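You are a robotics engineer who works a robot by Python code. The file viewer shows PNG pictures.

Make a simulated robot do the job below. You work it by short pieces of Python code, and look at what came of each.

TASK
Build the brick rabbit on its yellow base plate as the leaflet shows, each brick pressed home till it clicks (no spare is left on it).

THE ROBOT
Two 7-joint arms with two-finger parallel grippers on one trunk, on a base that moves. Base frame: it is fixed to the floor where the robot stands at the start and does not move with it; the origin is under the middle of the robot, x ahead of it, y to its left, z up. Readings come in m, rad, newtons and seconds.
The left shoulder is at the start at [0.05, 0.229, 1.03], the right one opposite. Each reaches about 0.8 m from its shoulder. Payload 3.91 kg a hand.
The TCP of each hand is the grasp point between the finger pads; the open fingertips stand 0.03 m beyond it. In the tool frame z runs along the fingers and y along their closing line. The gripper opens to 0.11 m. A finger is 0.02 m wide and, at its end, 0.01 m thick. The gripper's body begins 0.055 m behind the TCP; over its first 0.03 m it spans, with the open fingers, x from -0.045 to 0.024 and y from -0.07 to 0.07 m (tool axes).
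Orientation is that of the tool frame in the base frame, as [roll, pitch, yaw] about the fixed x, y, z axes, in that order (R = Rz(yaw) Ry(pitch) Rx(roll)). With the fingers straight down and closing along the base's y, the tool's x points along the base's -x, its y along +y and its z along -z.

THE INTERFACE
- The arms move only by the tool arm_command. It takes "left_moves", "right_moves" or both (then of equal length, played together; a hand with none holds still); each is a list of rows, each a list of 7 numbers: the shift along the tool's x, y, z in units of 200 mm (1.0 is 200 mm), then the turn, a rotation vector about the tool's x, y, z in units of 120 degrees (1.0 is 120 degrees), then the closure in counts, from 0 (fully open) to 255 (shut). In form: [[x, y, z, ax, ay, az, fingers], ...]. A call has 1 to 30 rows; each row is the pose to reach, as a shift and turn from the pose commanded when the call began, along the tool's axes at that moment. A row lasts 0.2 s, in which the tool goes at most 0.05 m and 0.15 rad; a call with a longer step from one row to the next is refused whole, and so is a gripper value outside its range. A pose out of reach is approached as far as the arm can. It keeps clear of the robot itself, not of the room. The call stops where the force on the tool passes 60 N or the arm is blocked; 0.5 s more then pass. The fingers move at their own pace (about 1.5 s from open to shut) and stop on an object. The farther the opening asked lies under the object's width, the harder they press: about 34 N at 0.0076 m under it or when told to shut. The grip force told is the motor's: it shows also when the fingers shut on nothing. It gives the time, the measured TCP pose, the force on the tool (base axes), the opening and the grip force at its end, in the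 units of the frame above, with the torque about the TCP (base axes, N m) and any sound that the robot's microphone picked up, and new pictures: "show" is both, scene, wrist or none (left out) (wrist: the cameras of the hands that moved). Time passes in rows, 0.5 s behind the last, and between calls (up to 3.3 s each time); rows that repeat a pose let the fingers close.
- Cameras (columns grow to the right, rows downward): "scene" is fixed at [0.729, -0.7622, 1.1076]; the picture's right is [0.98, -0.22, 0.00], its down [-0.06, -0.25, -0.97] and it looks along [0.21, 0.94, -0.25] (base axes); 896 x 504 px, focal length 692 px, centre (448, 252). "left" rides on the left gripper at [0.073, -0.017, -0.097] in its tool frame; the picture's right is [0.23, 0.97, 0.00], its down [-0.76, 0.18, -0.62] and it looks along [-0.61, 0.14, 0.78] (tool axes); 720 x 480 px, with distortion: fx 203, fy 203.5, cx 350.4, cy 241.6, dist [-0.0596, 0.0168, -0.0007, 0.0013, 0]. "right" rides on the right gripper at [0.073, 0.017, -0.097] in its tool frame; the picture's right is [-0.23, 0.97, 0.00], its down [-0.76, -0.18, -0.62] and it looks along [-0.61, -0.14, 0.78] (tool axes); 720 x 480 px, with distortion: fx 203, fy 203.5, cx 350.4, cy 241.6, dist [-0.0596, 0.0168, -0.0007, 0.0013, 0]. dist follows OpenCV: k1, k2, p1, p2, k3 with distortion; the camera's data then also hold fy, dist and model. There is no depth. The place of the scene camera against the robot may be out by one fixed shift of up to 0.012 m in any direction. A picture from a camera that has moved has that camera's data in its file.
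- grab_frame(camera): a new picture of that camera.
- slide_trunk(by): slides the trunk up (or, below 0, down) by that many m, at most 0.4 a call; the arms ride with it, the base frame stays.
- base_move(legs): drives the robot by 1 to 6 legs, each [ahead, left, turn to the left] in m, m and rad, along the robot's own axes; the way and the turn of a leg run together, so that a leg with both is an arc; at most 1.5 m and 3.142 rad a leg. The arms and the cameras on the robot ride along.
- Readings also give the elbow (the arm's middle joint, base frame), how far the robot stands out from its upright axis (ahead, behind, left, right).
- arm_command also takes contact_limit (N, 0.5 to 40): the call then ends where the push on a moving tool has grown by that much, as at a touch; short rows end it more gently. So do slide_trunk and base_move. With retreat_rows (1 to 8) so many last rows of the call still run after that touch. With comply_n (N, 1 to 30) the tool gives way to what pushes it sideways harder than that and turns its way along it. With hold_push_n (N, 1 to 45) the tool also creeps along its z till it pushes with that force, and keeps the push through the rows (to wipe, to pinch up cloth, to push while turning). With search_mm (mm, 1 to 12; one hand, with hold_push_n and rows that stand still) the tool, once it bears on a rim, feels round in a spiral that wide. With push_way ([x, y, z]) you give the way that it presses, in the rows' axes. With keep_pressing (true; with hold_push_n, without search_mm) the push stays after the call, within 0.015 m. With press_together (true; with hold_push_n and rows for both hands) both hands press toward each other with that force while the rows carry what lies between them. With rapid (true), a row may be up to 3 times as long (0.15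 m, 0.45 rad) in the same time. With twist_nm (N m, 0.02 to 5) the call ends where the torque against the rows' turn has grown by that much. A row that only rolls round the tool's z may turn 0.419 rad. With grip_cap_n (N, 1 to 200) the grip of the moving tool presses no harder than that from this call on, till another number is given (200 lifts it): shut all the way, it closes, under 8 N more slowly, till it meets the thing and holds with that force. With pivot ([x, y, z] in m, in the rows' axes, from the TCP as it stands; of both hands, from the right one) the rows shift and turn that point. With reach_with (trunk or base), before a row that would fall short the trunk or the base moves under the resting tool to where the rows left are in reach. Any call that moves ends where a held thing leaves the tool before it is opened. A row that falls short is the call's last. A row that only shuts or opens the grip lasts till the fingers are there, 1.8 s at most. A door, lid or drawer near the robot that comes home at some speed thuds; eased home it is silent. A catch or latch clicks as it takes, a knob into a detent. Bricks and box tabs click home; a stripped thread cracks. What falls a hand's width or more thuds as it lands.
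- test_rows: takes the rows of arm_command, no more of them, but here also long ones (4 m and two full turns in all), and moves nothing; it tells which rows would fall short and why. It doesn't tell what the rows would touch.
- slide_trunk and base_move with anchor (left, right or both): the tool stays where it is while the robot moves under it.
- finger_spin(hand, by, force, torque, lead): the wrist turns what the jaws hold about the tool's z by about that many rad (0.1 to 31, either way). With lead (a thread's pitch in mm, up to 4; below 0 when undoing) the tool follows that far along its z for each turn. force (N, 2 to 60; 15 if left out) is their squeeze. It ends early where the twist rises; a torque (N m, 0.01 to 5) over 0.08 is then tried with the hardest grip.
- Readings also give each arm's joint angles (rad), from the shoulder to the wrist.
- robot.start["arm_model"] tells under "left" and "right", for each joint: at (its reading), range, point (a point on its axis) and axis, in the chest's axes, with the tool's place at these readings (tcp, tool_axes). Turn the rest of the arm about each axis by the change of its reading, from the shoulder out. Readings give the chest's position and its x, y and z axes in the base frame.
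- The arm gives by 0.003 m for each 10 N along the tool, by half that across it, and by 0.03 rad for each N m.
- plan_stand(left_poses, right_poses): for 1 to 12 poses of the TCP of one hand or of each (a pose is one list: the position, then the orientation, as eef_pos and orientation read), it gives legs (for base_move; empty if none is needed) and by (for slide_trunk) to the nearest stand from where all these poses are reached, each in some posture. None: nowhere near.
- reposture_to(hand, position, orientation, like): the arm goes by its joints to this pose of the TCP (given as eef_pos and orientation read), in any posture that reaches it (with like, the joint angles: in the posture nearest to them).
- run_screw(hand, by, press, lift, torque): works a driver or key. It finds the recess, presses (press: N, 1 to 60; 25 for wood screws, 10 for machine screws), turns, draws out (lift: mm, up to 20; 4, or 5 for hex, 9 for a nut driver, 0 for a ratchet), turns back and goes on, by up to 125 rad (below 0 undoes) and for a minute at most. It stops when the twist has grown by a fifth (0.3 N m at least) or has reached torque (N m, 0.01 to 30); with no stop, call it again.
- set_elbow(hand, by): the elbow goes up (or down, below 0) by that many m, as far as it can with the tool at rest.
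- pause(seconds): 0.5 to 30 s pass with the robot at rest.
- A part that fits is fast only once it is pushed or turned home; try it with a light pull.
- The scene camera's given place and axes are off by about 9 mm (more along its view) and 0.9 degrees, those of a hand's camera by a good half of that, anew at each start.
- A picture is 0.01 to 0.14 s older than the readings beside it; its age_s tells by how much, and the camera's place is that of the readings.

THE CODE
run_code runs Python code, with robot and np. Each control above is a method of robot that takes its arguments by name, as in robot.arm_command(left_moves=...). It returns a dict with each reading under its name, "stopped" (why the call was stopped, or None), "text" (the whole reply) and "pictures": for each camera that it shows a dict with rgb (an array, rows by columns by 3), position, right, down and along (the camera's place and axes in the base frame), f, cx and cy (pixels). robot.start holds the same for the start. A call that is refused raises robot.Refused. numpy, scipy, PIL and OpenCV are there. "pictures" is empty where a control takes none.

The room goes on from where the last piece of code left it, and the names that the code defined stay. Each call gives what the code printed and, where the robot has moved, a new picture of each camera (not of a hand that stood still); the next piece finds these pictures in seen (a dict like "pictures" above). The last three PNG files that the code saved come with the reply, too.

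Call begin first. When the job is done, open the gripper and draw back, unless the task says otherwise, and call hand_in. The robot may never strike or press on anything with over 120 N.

Request:
begin()

```text
The code runs in /workdir/runs/start0.
time_s: 0.0
left_eef_pos: [0.2431, 0.4105, 0.9877]
left_orientation: [-3.142, 0.001, 3.142]
left_ft_force: [0.8, -0.6, -0.8]
left_torque: [0.0, 0.0, -0.01]
left_grip_width: 0.1103
left_grasp_force: 0.0
left_joint angles: [0.668, 2.227, -0.435, 2.236, 2.169, -1.511, 0.291]
left_elbow: [-0.0474, 0.48, 1.1855]
right_eef_pos: [0.3813, -0.1693, 0.9669]
right_orientation: [3.141, 0.001, 3.141]
right_ft_force: [-0.4, -0.1, 0.9]
right_torque: [0.01, 0.02, 0.01]
right_grip_width: 0.11
right_grasp_force: 0.1
right_joint angles: [1.518, 0.738, -1.065, 2.016, -1.393, 2.011, -1.834]
right_elbow: [0.2922, -0.424, 1.0264]
trunk travel left (down, up): [-0.25, 0.253]
robot x, y, heading: [0.002, 0.0021, -0.002]
stands out: [0.426, 0.295, 0.55, 0.494]
chest position: [0.0002, 0.0002, 1.0306]
chest axes: [[1.0, 0.0, 0.0], [0.0, 1.0, 0.0], [0.0, 0.0, 1.0]]
at 0 s; pictures: scene, right, left
```

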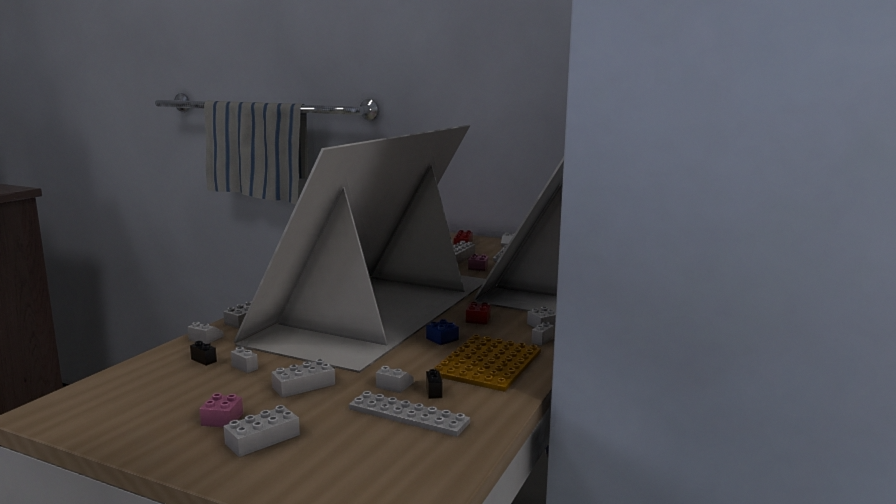

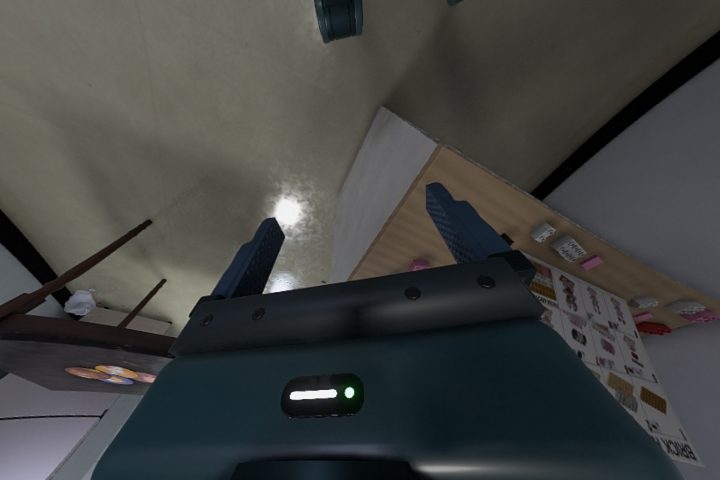

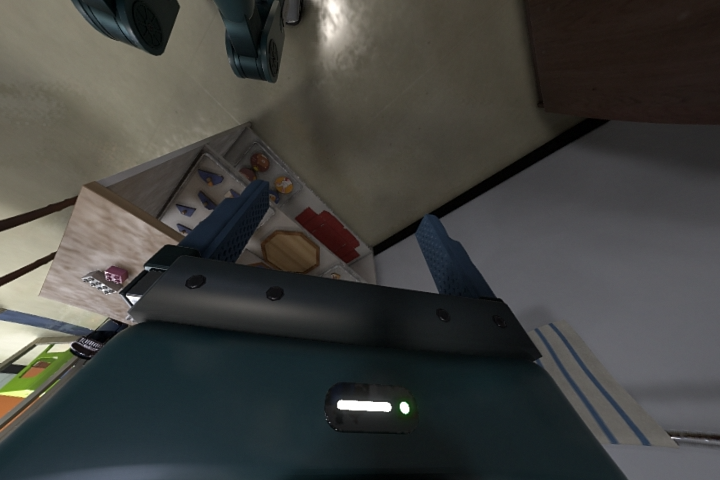

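```python
import numpy as np, cv2, json
from PIL import Image
s=robot.start
print(s.keys())
for k,v in s.items():
    if k not in('pictures','text'): print(k, v)
for c,p in s['pictures'].items():
    print(c,{k:v for k,v in p.items() if k!='rgb'})
im=s['pictures']['scene']['rgb']
Image.fromarray(im[100:504,130:600]).resize((1410,1212),Image.LANCZOS).save('a.png')
im=s['pictures']['right']['rgb']
Image.fromarray(im[100:480,380:720]).resize((1190,1330),Image.LANCZOS).save('b.png')
```

```text
dict_keys(['stopped', 'text', 'time_s', 'left_eef_pos', 'left_orientation', 'left_ft_force', 'left_torque', 'left_grip_width', 'left_grasp_force', 'left_joint angles', 'left_elbow', 'right_eef_pos', 'right_orientation', 'right_ft_force', 'right_torque', 'right_grip_width', 'right_grasp_force', 'right_joint angles', 'right_elbow', 'trunk travel left (down, up)', 'robot x, y, heading', 'stands out', 'chest position', 'chest axes', 'pictures', 'arm_model'])
stopped None
time_s 0.0
left_eef_pos [0.2431, 0.4105, 0.9877]
left_orientation [-3.142, 0.001, 3.142]
left_ft_force [0.8, -0.6, -0.8]
left_torque [0.0, 0.0, -0.01]
left_grip_width 0.1103
left_grasp_force 0.0
left_joint angles [0.668, 2.227, -0.435, 2.236, 2.169, -1.511, 0.291]
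left_elbow [-0.0474, 0.48, 1.1855]
right_eef_pos [0.3813, -0.1693, 0.9669]
right_orientation [3.141, 0.001, 3.141]
right_ft_force [-0.4, -0.1, 0.9]
right_torque [0.01, 0.02, 0.01]
right_grip_width 0.11
right_grasp_force 0.1
right_joint angles [1.518, 0.738, -1.065, 2.016, -1.393, 2.011, -1.834]
right_elbow [0.2922, -0.424, 1.0264]
trunk travel left (down, up) [-0.25, 0.253]
robot x, y, heading [0.002, 0.0021, -0.002]
stands out [0.426, 0.295, 0.55, 0.494]
chest position [0.0002, 0.0002, 1.0306]
chest axes [[1.0, 0.0, 0.0], [0.0, 1.0, 0.0], [0.0, 0.0, 1.0]]
arm_model {'left': {'at': [0.66794, 2.22704, -0.43406, 2.23646, 2.16857, -1.51093, 0.29234], 'range': [[-1.15192, 2.96706], [-0.40143, 2.56563], [-2.56563, 2.56563], [0.03491, 2.51327], [-2.86234, 2.86234], [-2.00713, 2.00713], [-3.00197, 3.00197]], 'point': [[0.05, 0.1646, 0.0], [0.05, 0.229, 0.0], [0.0149, 0.3027, 0.0446], [-0.0488, 0.4797, 0.1545], [0.0484, 0.4678, 0.16], [0.2434, 0.4092, 0.1479], [0.2434, 0.4092, 0.0929]], 'axis': [[0.0, -1.0, 0.0], [0.7851, 0.0, 0.6193], [0.3779, -0.7923, -0.4791], [0.1149, 0.5536, -0.8248], [-0.956, 0.2874, 0.0597], [-0.2879, -0.9577, -0.0005], [-0.0003, -0.0004, 1.0]], 'slides': [False, False, False, False, False, False, False], 'tcp': [0.2435, 0.4092, -0.0421], 'tool_axes': [[-1.0, -0.0003, -0.0003], [-0.0003, 1.0, 0.0004], [0.0003, 0.0004, -1.0]]}, 'right': {'at': [1.51809, 0.7388, -1.06535, 2.01586, -1.3933, 2.00992, -1.83469], 'range': [[-1.15192, 2.96706], [-0.40143, 2.56563], [-2.56563, 2.56563], [0.03491, 2.51327], [-2.86234, 2.86234], [-2.00713, 2.00713], [-3.00197, 3.00197]], 'point': [[0.05, -0.1646, 0.0], [0.05, -0.229, 0.0], [0.1187, -0.2916, -0.0036], [0.2911, -0.4248, -0.003], [0.3324, -0.3475, 0.041], [0.3806, -0.1693, 0.1277], [0.3806, -0.1693, 0.0727]], 'axis':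 [[0.0, -1.0, 0.0], [-0.0527, 0.0, -0.9986], [0.7383, -0.6734, -0.0389], [-0.2795, -0.358, 0.8909], [0.2361, 0.8738, 0.4252], [-0.9654, 0.2608, 0.0001], [-0.0001, 0.0, -1.0]], 'slides': [False, False, False, False, False, False, False], 'tcp': [0.3806, -0.1693, -0.0623], 'tool_axes': [[-1.0, 0.0001, 0.0001], [0.0001, 1.0, 0.0], [-0.0001, 0.0, -1.0]]}}
scene {'position': array([ 0.729 , -0.7622,  1.1076]), 'right': array([ 0.9752, -0.2212,  0.    ]), 'down': array([-0.0561, -0.2475, -0.9673]), 'along': array([ 0.214 ,  0.9433, -0.2538]), 'f': 692.4, 'cx': 448.0, 'cy': 252.0, 'age_s': 0.086}
right {'position': array([ 0.3073, -0.1527,  1.0648]), 'right': array([2.266e-01, 9.740e-01, 4.000e-04]), 'down': array([ 0.7612, -0.1773,  0.6238]), 'along': array([ 0.6076, -0.141 , -0.7816]), 'f': 203.0, 'cx': 350.4, 'cy': 241.6, 'fy': 203.5, 'dist': array([-0.0596,  0.0168, -0.0007,  0.0013,  0.    ]), 'model': 'radial', 'age_s': 0.044}
left {'position': array([0.1696, 0.3919, 1.085 ]), 'right': array([-0.2272,  0.9739, -0.0011]), 'down': array([0.7617, 0.1783, 0.6229]), 'along': array([ 0.6068,  0.1407, -0.7823]), 'f': 203.0, 'cx': 350.4, 'cy': 241.6, 'fy': 203.5, 'dist': array([-0.0596,  0.0168, -0.0007,  0.0013,  0.    ]), 'model': 'radial', 'age_s': 0.041}
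at 0 s; pictures: a.png, b.png
```

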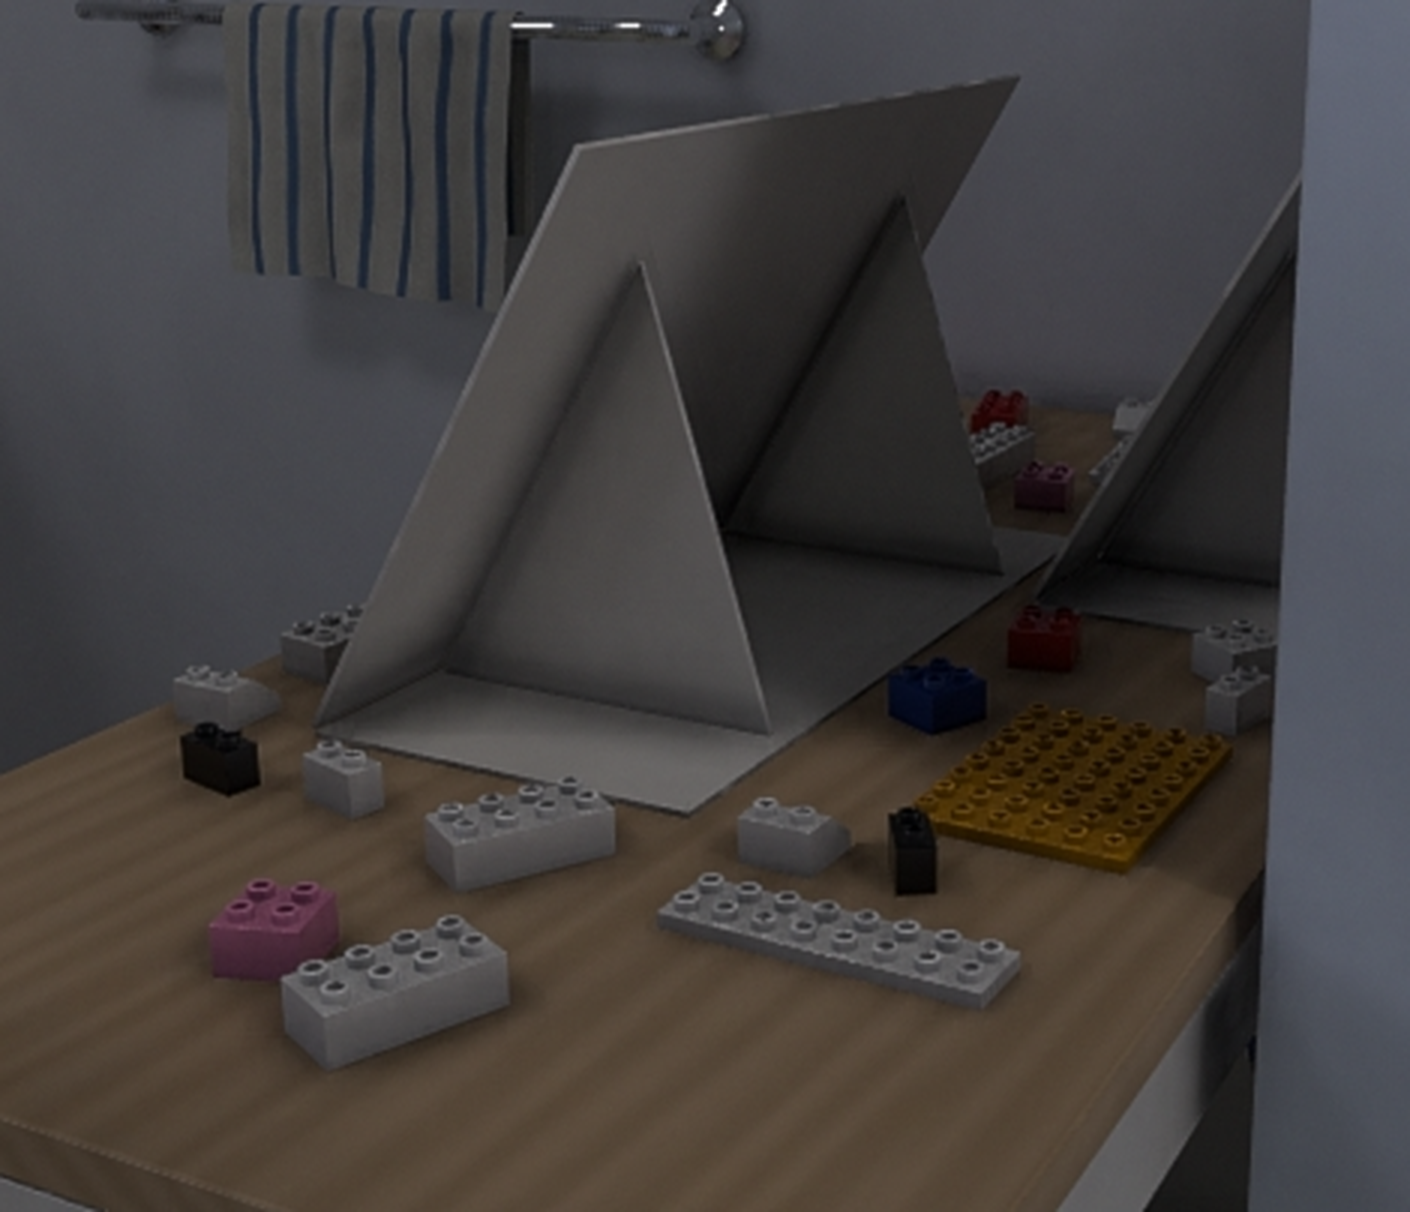

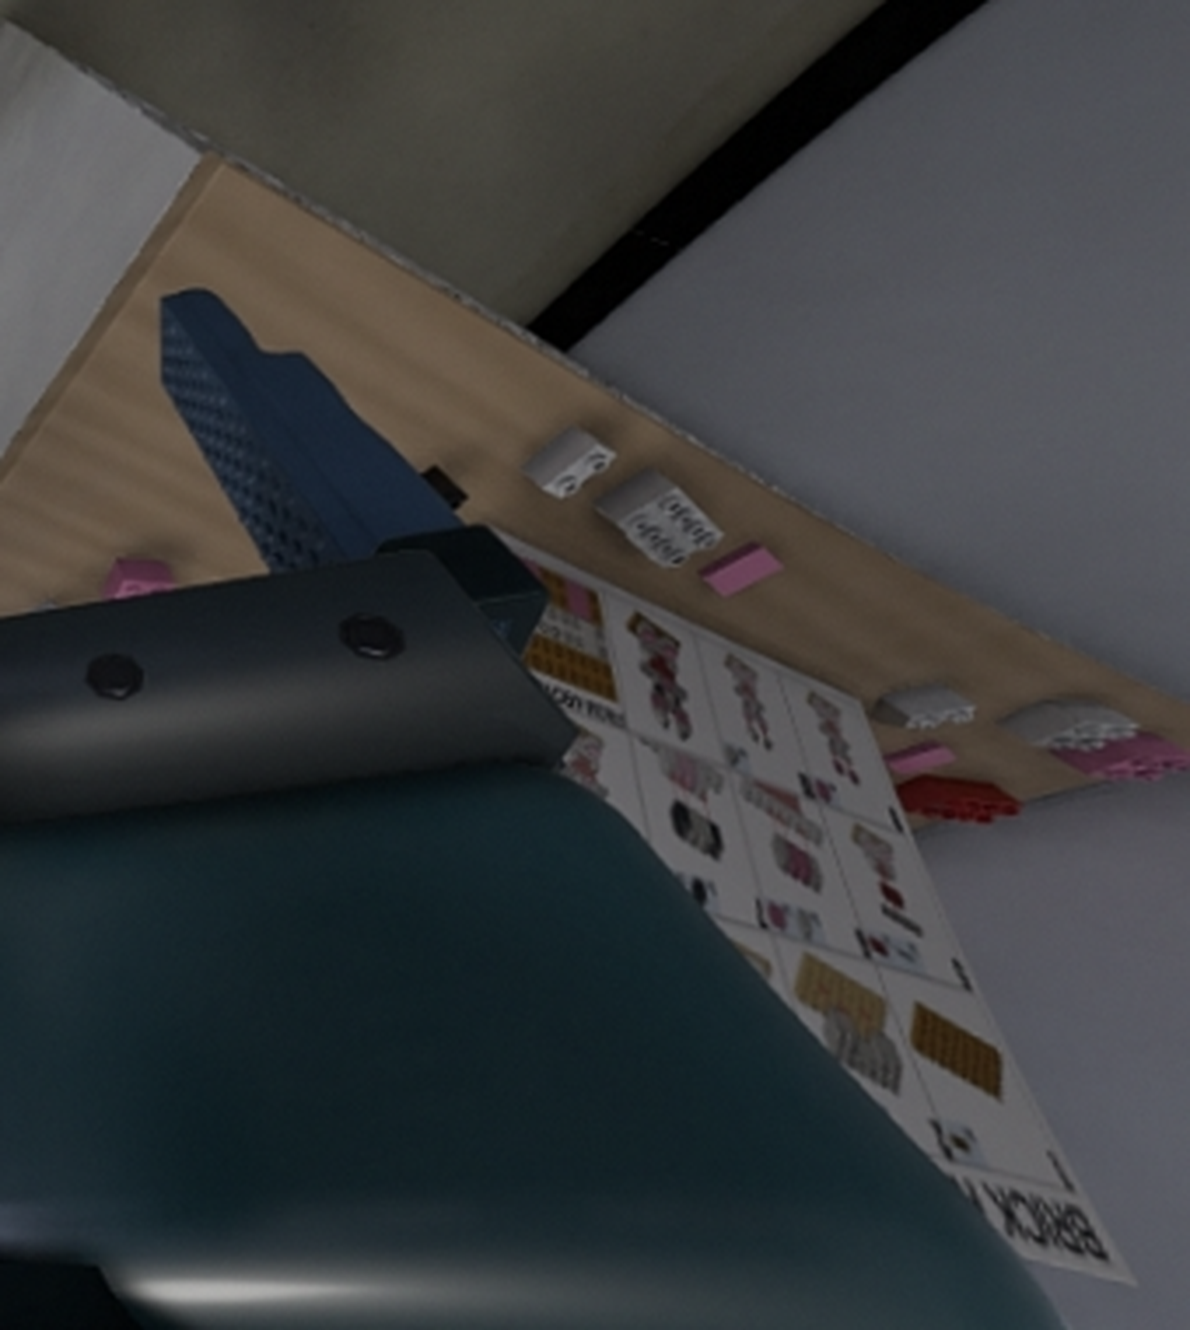

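```python
from scipy.spatial.transform import Rotation as Rot
def Kd(p):
    K=np.array([[p['f'],0,p['cx']],[0,p.get('fy',p['f']),p['cy']],[0,0,1.]])
    d=np.array(p.get('dist',np.zeros(5)),float)
    return K,d
def camR(p):
    M=np.stack([p['right'],p['down'],p['along']],1).astype(float)
    U,S,Vt=np.linalg.svd(M); return U@Vt
def undist(p,uv):
    K,d=Kd(p); uv=np.array(uv,float).reshape(-1,1,2)
    return cv2.undistortPointsIter(uv,K,d,None,None,(cv2.TERM_CRITERIA_COUNT|cv2.TERM_CRITERIA_EPS,100,1e-9)).reshape(-1,2)
def ray(p,uv):
    n=undist(p,uv); v=np.c_[n,np.ones(len(n))]@camR(p).T
    v/=np.linalg.norm(v,axis=1,keepdims=True)
    return v[0] if np.ndim(uv)==1 else v
def onz(p,uv,z):
    v=ray(p,uv); o=np.array(p['position'])
    if v.ndim==1: return o+v*(z-o[2])/v[2]
    return o+v*((z-o[2])/v[:,2])[:,None]
def proj(p,X):
    X=np.array(X,float); one=X.ndim==1
    Xc=(X.reshape(-1,3)-p['position'])@camR(p)
    K,d=Kd(p)
    x=Xc[:,0]/Xc[:,2]; y=Xc[:,1]/Xc[:,2]; r2=x*x+y*y
    k=1+d[0]*r2+d[1]*r2*r2+d[4]*r2**3
    xd=x*k+2*d[2]*x*y+d[3]*(r2+2*x*x); yd=y*k+d[2]*(r2+2*y*y)+2*d[3]*x*y
    uv=np.c_[K[0,0]*xd+K[0,2],K[1,1]*yd+K[1,2]]
    uv[Xc[:,2]<=1e-3]=-1e4
    return uv[0] if one else uv
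def tri(*obs):
    A=np.zeros((3,3));b=np.zeros(3)
    for p,uv in obs:
        v=ray(p,uv);M=np.eye(3)-np.outer(v,v);A+=M;b+=M@p['position']
    X=np.linalg.solve(A,b)
    return X,[np.round(proj(p,X)-uv,1) for p,uv in obs]
np.set_printoptions(precision=4,suppress=True,linewidth=150)
S0=s['pictures']['scene'];R0=s['pictures']['right'];L0=s['pictures']['left']
print(tri((S0,(221,404)),(R0,(420,265))))
print(tri((S0,(203,353)),(R0,(507,239))))
print(tri((S0,(205,332)),(R0,(543,233))))
print(tri((S0,(469,125)),(R0,(704,466))))
for z in (0.80,0.82,0.84):
  print(z)
  for n,uv in dict(plate=(490,362),leafA=(236,344),leafB=(360,370),leafC=(485,279),edge1=(0,428),edge2=(222,503),edge3=(445,503),edge4=(550,392),edge5=(190,335),far=(500,236)).items():
    print(n,onz(S0,uv,z))
  print('corner',onz(R0,(441,144),z),onz(R0,(719,301),z),onz(R0,(350,280),z))
```

```text
(array([ 0.6404, -0.0756,  0.7683]), [array([-3.8,  6.1]), array([2.1, 2.8])])
(array([0.6071, 0.0917, 0.7634]), [array([-0.8,  1.6]), array([0.8, 0.9])])
(array([0.6034, 0.154 , 0.7679]), [array([-0.8,  1.6]), array([1. , 0.9])])
(array([1.0202, 0.3641, 1.0202]), [array([-0. , -0.1]), array([-0.2, -0.2])])
0.8
plate [ 0.9285 -0.0899  0.8   ]
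leafA [0.6549 0.0248 0.8   ]
leafB [ 0.7881 -0.0794  0.8   ]
leafC [1.0075 0.2105 0.8   ]
edge1 [ 0.4635 -0.1321  0.8   ]
edge2 [ 0.6656 -0.2911  0.8   ]
edge3 [ 0.8254 -0.3273  0.8   ]
edge4 [ 0.9661 -0.173   0.8   ]
edge5 [0.5991 0.0665 0.8   ]
far [1.1125 0.4771 0.8   ]
corner [ 0.3896 -0.0578  0.8   ] [0.8599 0.548  0.8   ] [ 0.607  -0.2231  0.8   ]
0.82
plate [ 0.9155 -0.1336  0.82  ]
leafA [ 0.6597 -0.0264  0.82  ]
leafB [ 0.7843 -0.1238  0.82  ]
leafC [0.9894 0.1473 0.82  ]
edge1 [ 0.4808 -0.1731  0.82  ]
edge2 [ 0.6697 -0.3217  0.82  ]
edge3 [ 0.8191 -0.3556  0.82  ]
edge4 [ 0.9506 -0.2114  0.82  ]
edge5 [0.6076 0.0126 0.82  ]
far [1.0875 0.3965 0.82  ]
corner [ 0.3834 -0.065   0.82  ] [0.8181 0.4951 0.82  ] [ 0.5844 -0.2178  0.82  ]
0.84
plate [ 0.9025 -0.1773  0.84  ]
leafA [ 0.6646 -0.0775  0.84  ]
leafB [ 0.7804 -0.1682  0.84  ]
leafC [0.9713 0.084  0.84  ]
edge1 [ 0.498 -0.214  0.84 ]
edge2 [ 0.6738 -0.3523  0.84  ]
edge3 [ 0.8129 -0.3839  0.84  ]
edge4 [ 0.9352 -0.2497  0.84  ]
edge5 [ 0.616  -0.0413  0.84  ]
far [1.0626 0.3159 0.84  ]
corner [ 0.3772 -0.0722  0.84  ] [0.7764 0.4421 0.84  ] [ 0.5618 -0.2125  0.84  ]
at 0 s; pictures: none, as the robot has not moved
```

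```python
def topview(p,z,xr,yr,res=0.001,interp=cv2.INTER_CUBIC):
    # image: up = +x, left = +y
    xs=np.arange(xr[1],xr[0],-res); ys=np.arange(yr[1],yr[0],-res)
    X,Y=np.meshgrid(xs,ys,indexing='ij')
    uv=proj(p,np.c_[X.ravel(),Y.ravel(),np.full(X.size,z)]).astype(np.float32)
    return cv2.remap(p['rgb'],uv[:,0].reshape(X.shape),uv[:,1].reshape(X.shape),interp)
def grid(im,xr,yr,res,step=0.1):
    im=im.copy()
    for x in np.arange(np.ceil(xr[0]/step)*step,xr[1],step):
        r=int(round((xr[1]-x)/res)); cv2.line(im,(0,r),(im.shape[1],r),(0,255,0),1); cv2.putText(im,'x%.2f'%x,(2,r-2),0,0.4,(0,255,255),1)
    for y in np.arange(np.ceil(yr[0]/step)*step,yr[1],step):
        c=int(round((yr[1]-y)/res)); cv2.line(im,(c,0),(c,im.shape[0]),(0,255,0),1); cv2.putText(im,'y%.2f'%y,(c+2,12),0,0.4,(0,255,255),1)
    return im
def gam(im,g=0.6): return (255*(im/255.)**g).astype(np.uint8)
xr=(0.2,1.6);yr=(-0.6,1.0)
Image.fromarray(grid(gam(topview(S0,0.75,xr,yr,0.0014)),xr,yr,0.0014)).save('a.png')
Image.fromarray(grid(gam(topview(R0,0.75,xr,yr,0.0014)),xr,yr,0.0014)).save('b.png')
```

```text
at 0 s; pictures: a.png, b.png
```

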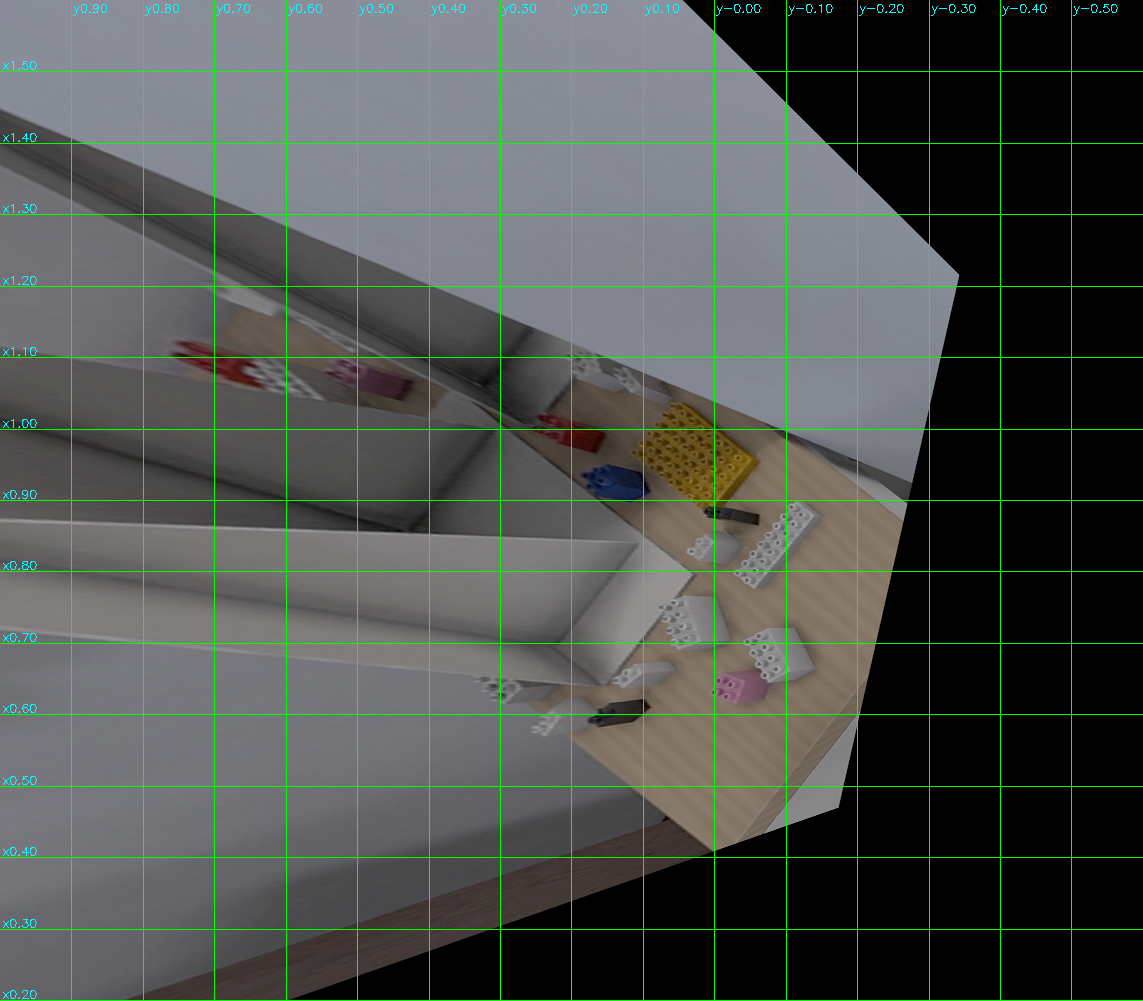

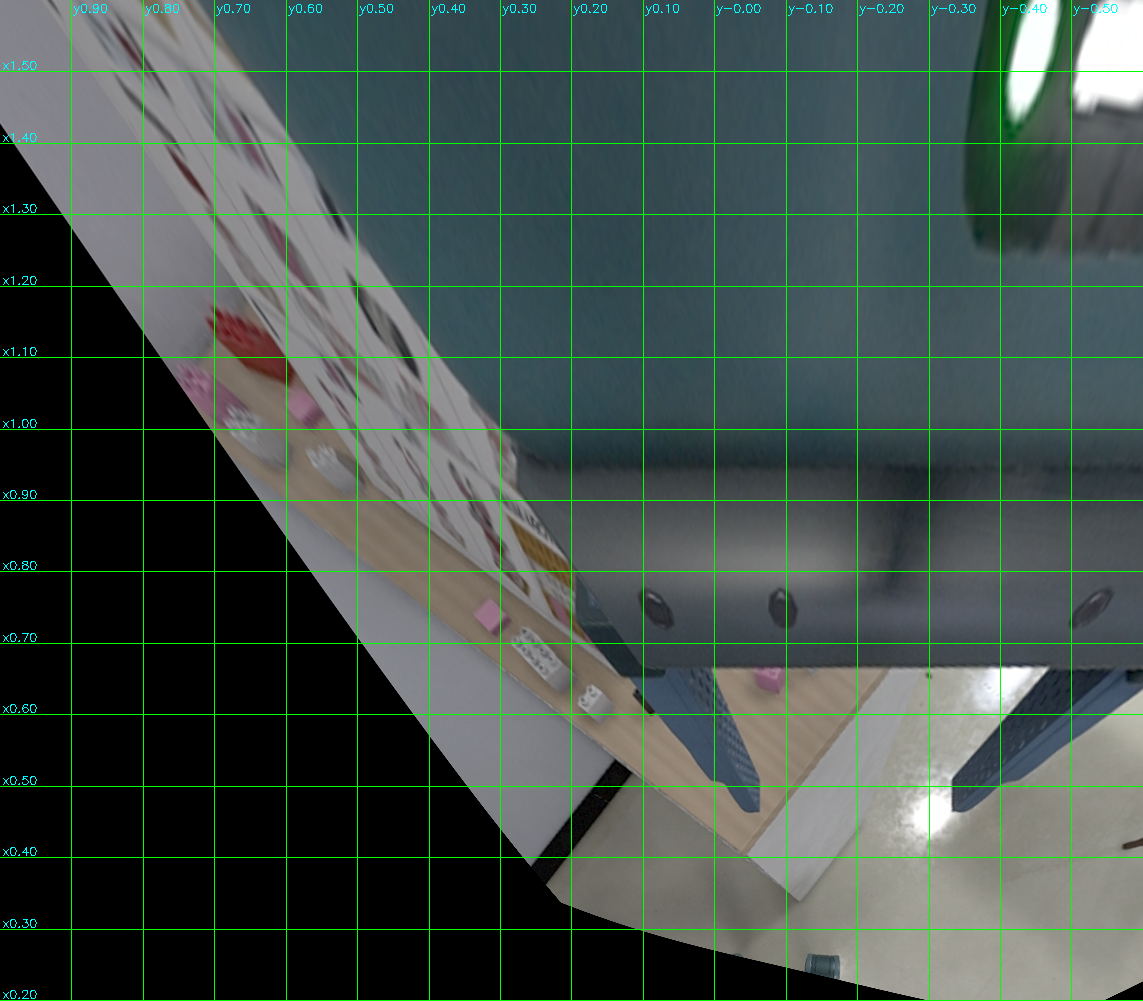

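```python
xr=(-0.5,1.7);yr=(-0.8,2.0)
Image.fromarray(grid(gam(topview(L0,0.0,xr,yr,0.0025)),xr,yr,0.0025,0.2)).save('a.png')
Image.fromarray(grid(gam(topview(R0,0.0,xr,(-1.5,1.3),0.0025)),xr,(-1.5,1.3),0.0025,0.2)).save('b.png')
```

```text
at 0 s; pictures: a.png, b.png
```

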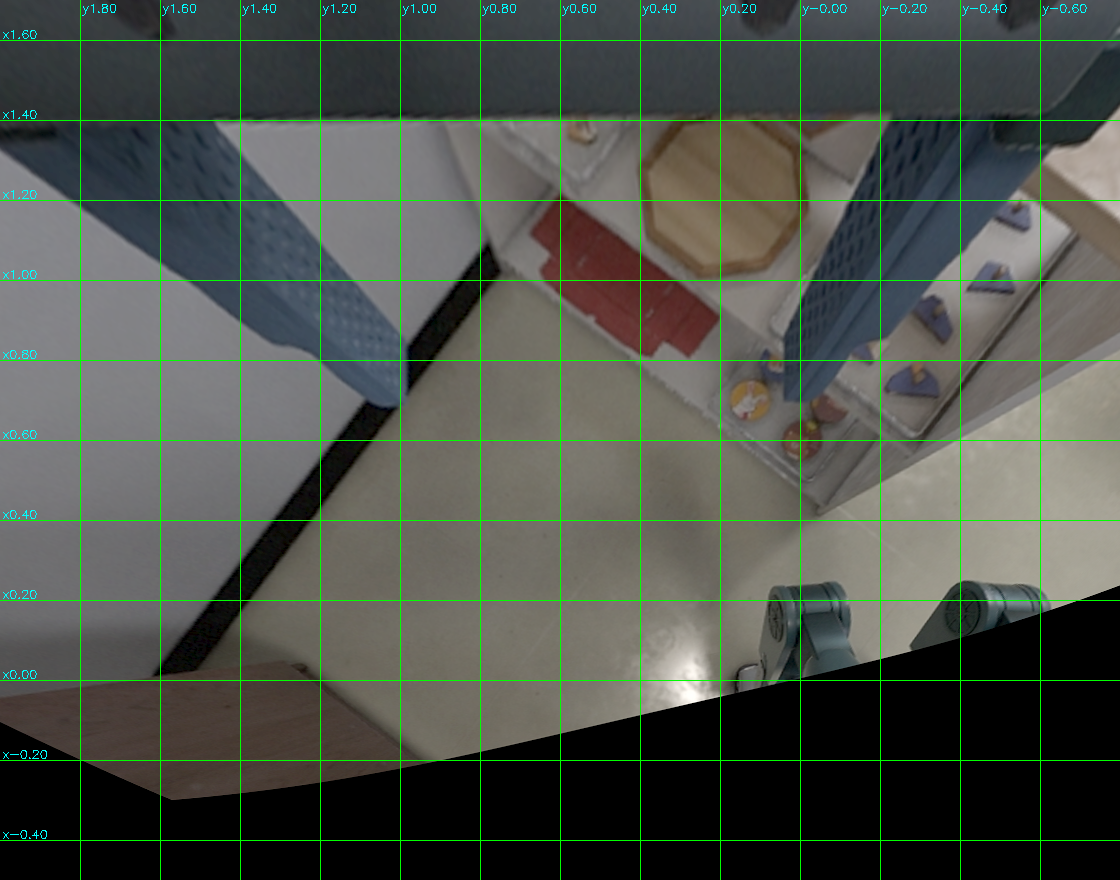

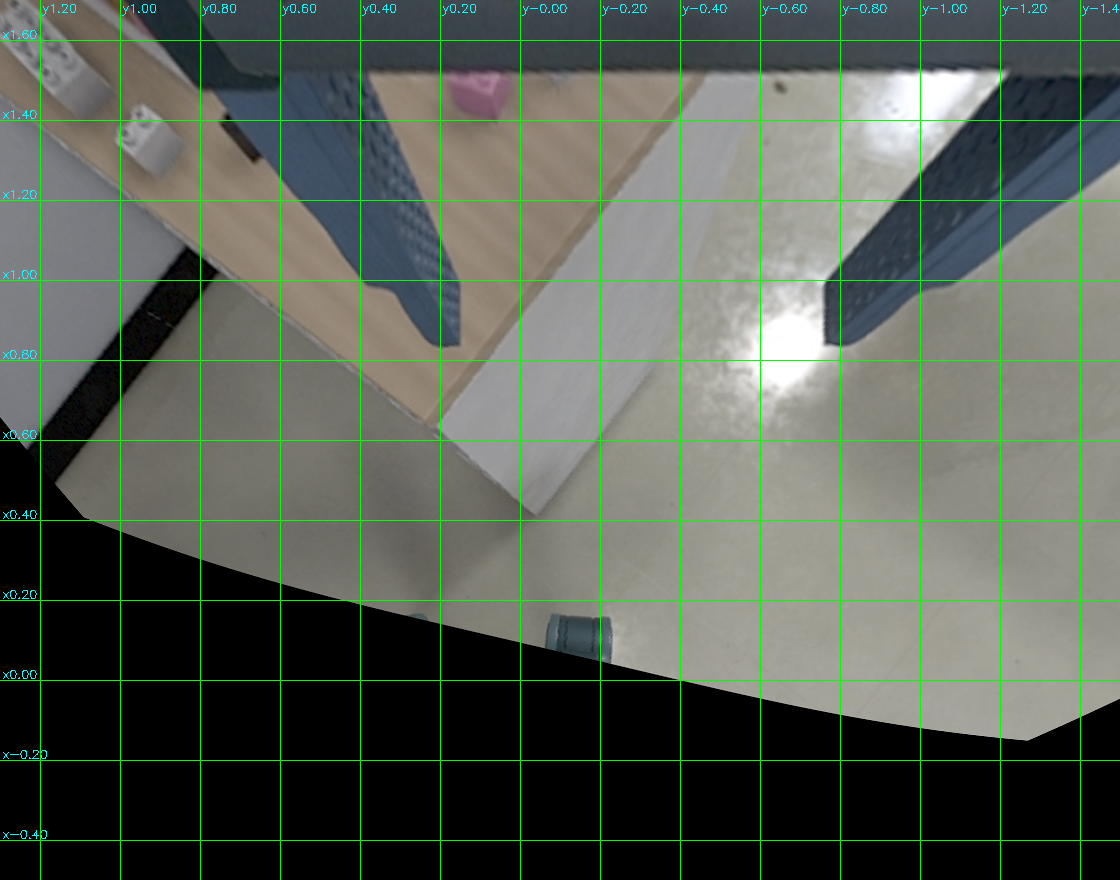

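```python
ST=dict(s)
def upd(r):
    for k,v in r.items():
        if k!='pictures': ST[k]=v
    return r
def pose(h):
    return np.array(ST[h+'_eef_pos'],float), Rot.from_euler('xyz',ST[h+'_orientation']).as_matrix()
GR={'left':0,'right':0}
def mkrows(h,targets,g=None,step=0.04,rstep=0.13,start=None):
    p0,R0_=start if start is not None else pose(h)
    g=GR[h] if g is None else g
    rows=[];pc,Rc=p0,R0_
    for (p,R) in targets:
        p=np.array(p,float); R=Rc if R is None else R
        rv=Rot.from_matrix(Rc.T@R).as_rotvec()
        n=int(max(1,np.ceil(np.linalg.norm(p-pc)/step),np.ceil(np.linalg.norm(rv)/rstep)))
        for i in range(1,n+1):
            pi=pc+(p-pc)*i/n; Ri=Rc@Rot.from_rotvec(rv*i/n).as_matrix()
            rows.append([*(R0_.T@(pi-p0)/0.2),*(Rot.from_matrix(R0_.T@Ri).as_rotvec()/(2*np.pi/3)),g])
        pc,Rc=p,R
    return [[float(x) for x in r] for r in rows]
def brief(r,h):
    print(h,'t',r['time_s'],'pos',r[h+'_eef_pos'],'ori',r[h+'_orientation'],'F',r[h+'_ft_force'],'T',r[h+'_torque'],'w',r[h+'_grip_width'],'gf',r[h+'_grasp_force'],'stop',r['stopped'])
def move(h,p,R=None,g=None,step=0.04,rstep=0.13,verbose=True,**kw):
    if g is not None: GR[h]=g
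    for it in range(6):
        rows=mkrows(h,[(p,R)],step=step,rstep=rstep)
        r=upd(robot.arm_command(**{h+'_moves':rows[:30]},**kw))
        if len(rows)<=30 or r['stopped']: break
    if verbose: brief(r,h)
    return r
def Rdown(yaw,pitch=0,roll=0):
    # yaw: heading that the camera looks toward (deg); pitch>0 tips the fingers toward that heading
    return Rot.from_euler('z',yaw,degrees=True).as_matrix()@Rot.from_euler('y',-pitch,degrees=True).as_matrix()@Rot.from_euler('x',roll,degrees=True).as_matrix()@np.diag([-1.,1,-1])
def test(h,p,R):
    return robot.test_rows(**{h+'_moves':mkrows(h,[(p,R)],step=0.1,rstep=0.3)})['text']
print(test('left',[0.42,0.5,1.1],Rdown(-20,45)))
r=move('left',[0.42,0.5,1.1],Rdown(-20,45))
print(r['text'])
```

```text
every row is in reach
left t 2.0 pos [0.4204, 0.4985, 1.1003] ori [3.141, 0.78, 2.793] F [0.4, 0.8, 0.6] T [0.0, -0.03, 0.03] w 0.1103 gf 0.1 stop None
time_s: 2.0
left_eef_pos: [0.4204, 0.4985, 1.1003]
left_orientation: [3.141, 0.78, 2.793]
left_ft_force: [0.4, 0.8, 0.6]
left_torque: [0.0, -0.03, 0.03]
left_grip_width: 0.1103
left_grasp_force: 0.1
left_joint angles: [0.602, 1.787, -0.115, 1.627, 2.028, -1.3, -0.288]
left_elbow: [0.0277, 0.5332, 1.0962]
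right_eef_pos: [0.3812, -0.1694, 0.9672]
right_orientation: [3.141, 0.001, 3.141]
right_ft_force: [0.4, 0.0, 0.1]
right_torque: [0.05, 0.01, 0.0]
right_grip_width: 0.11
right_grasp_force: 0.1
right_joint angles: [1.52, 0.738, -1.065, 2.014, -1.391, 2.012, -1.834]
right_elbow: [0.2922, -0.424, 1.0264]
left joints allow a turn about the tool's z of: [2.793, -3.665]
trunk travel left (down, up): [-0.25, 0.253]
robot x, y, heading: [0.002, 0.0021, -0.002]
stands out: [0.469, 0.295, 0.598, 0.494]
chest position: [-0.0002, 0.0006, 1.0288]
chest axes: [[1.0, 0.0, 0.0001], [0.0, 1.0, 0.0001], [-0.0001, -0.0001, 1.0]]
at 2 s; pictures: scene, left
```

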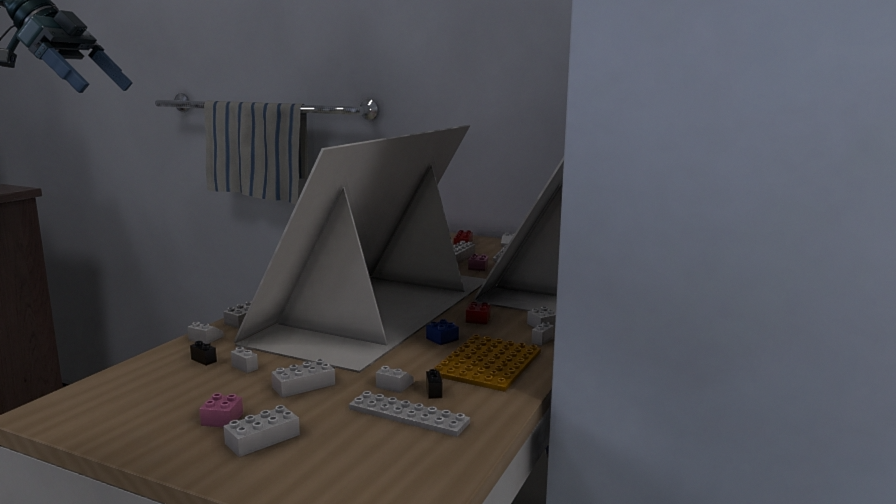

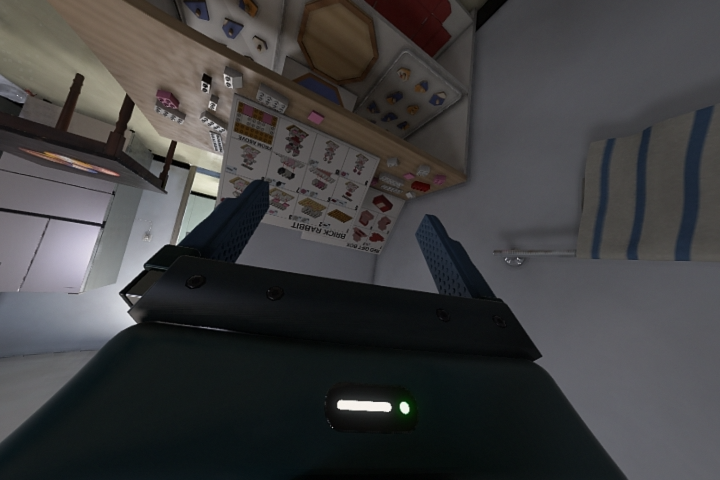

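```python
print(test('left',[0.30,0.25,1.0],Rdown(-10,20)))
r=move('left',[0.30,0.25,1.0],Rdown(-10,20))
print(test('right',[0.30,-0.25,1.0],Rdown(10,20)))
r=move('right',[0.30,-0.25,1.0],Rdown(10,20))
r=upd(robot.slide_trunk(by=0.12))
print(r['text'])
```

```text
every row is in reach
left t 4.8 pos [0.2994, 0.2528, 1.0006] ori [-3.141, 0.356, 2.97] F [-0.4, 0.1, 0.1] T [-0.03, -0.02, -0.02] w 0.1103 gf 0.1 stop None
every row is in reach
right t 6.0 pos [0.299, -0.2496, 0.9996] ori [-3.139, 0.351, -2.966] F [0.6, 0.3, 0.1] T [-0.04, 0.02, -0.02] w 0.11 gf 0.1 stop None
time_s: 8.0
left_eef_pos: [0.3009, 0.2511, 1.1199]
left_orientation: [-3.141, 0.355, 2.97]
left_ft_force: [0.1, -0.1, 0.3]
left_torque: [-0.02, 0.02, 0.01]
left_grip_width: 0.1103
left_grasp_force: 0.0
left_joint angles: [0.243, 2.238, 0.26, 2.468, 2.145, -1.091, 0.723]
left_elbow: [0.0217, 0.4681, 1.3441]
right_eef_pos: [0.2993, -0.2503, 1.1206]
right_orientation: [-3.14, 0.348, -2.965]
right_ft_force: [0.2, 0.1, 0.0]
right_torque: [-0.01, -0.01, 0.02]
right_grip_width: 0.11
right_grasp_force: 0.1
right_joint angles: [1.738, 1.292, -1.021, 2.468, -1.276, 1.789, -2.101]
right_elbow: [0.15, -0.5233, 1.1771]
trunk travel left (down, up): [-0.37, 0.133]
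robot x, y, heading: [0.002, 0.0021, -0.002]
stands out: [0.33, 0.295, 0.542, 0.586]
chest position: [0.0001, -0.0003, 1.149]
chest axes: [[1.0, 0.0, 0.0], [0.0, 1.0, 0.0], [0.0, 0.0, 1.0]]
at 8 s; pictures: scene, right, left
```

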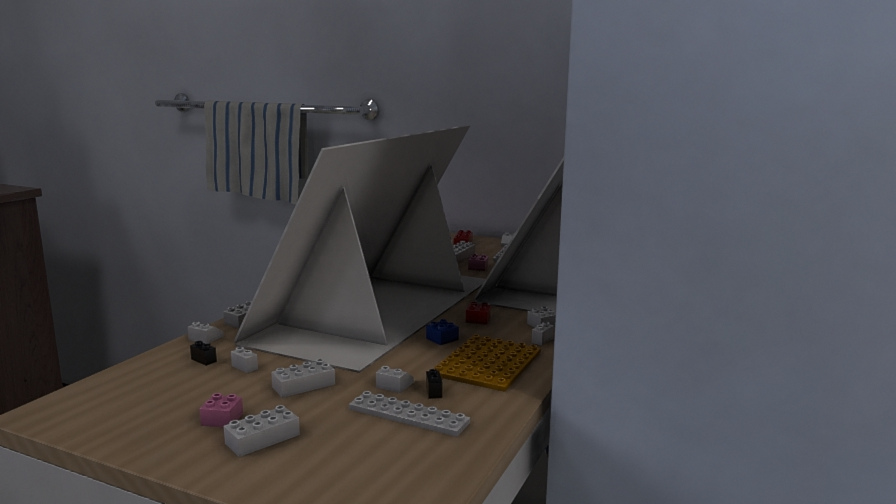

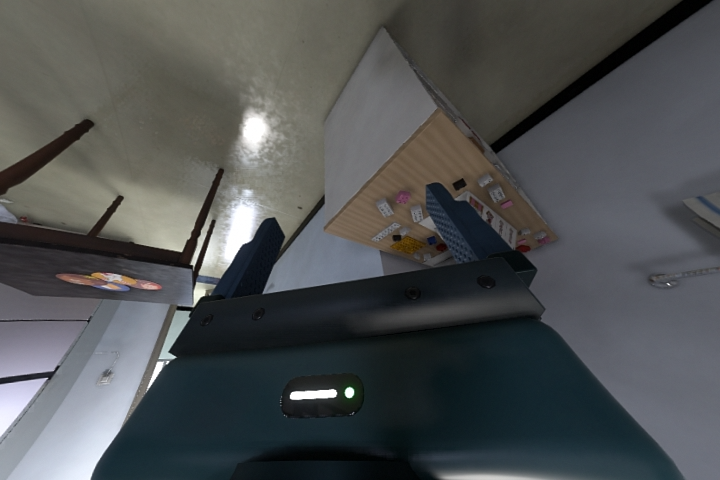

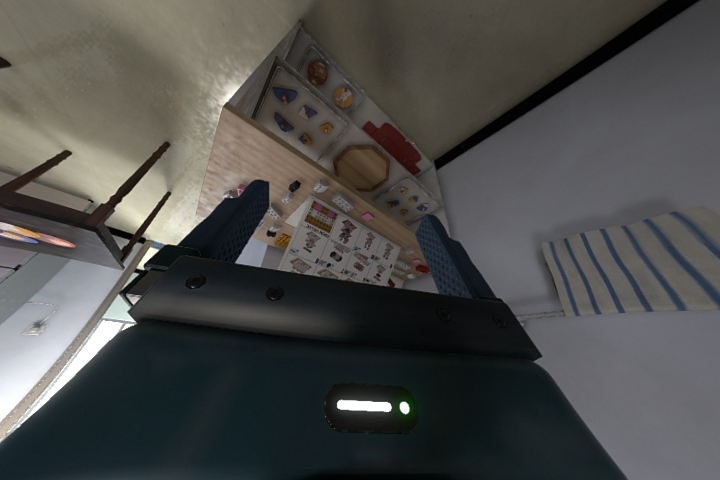

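```python
xr=(-0.3,2.2);yr=(-1.8,1.2)
Image.fromarray(grid(gam(topview(seen['right'],0.0,xr,yr,0.0025)),xr,yr,0.0025,0.2)).save('a.png')
xr=(0.3,1.3);yr=(-0.5,0.9)
Image.fromarray(grid(gam(topview(seen['right'],0.75,xr,yr,0.0012)),xr,yr,0.0012,0.1)).save('b.png')
Image.fromarray(grid(gam(topview(seen['left'],0.75,xr,yr,0.0012)),xr,yr,0.0012,0.1)).save('c.png')
```

```text
at 8 s; pictures: a.png, b.png, c.png
```

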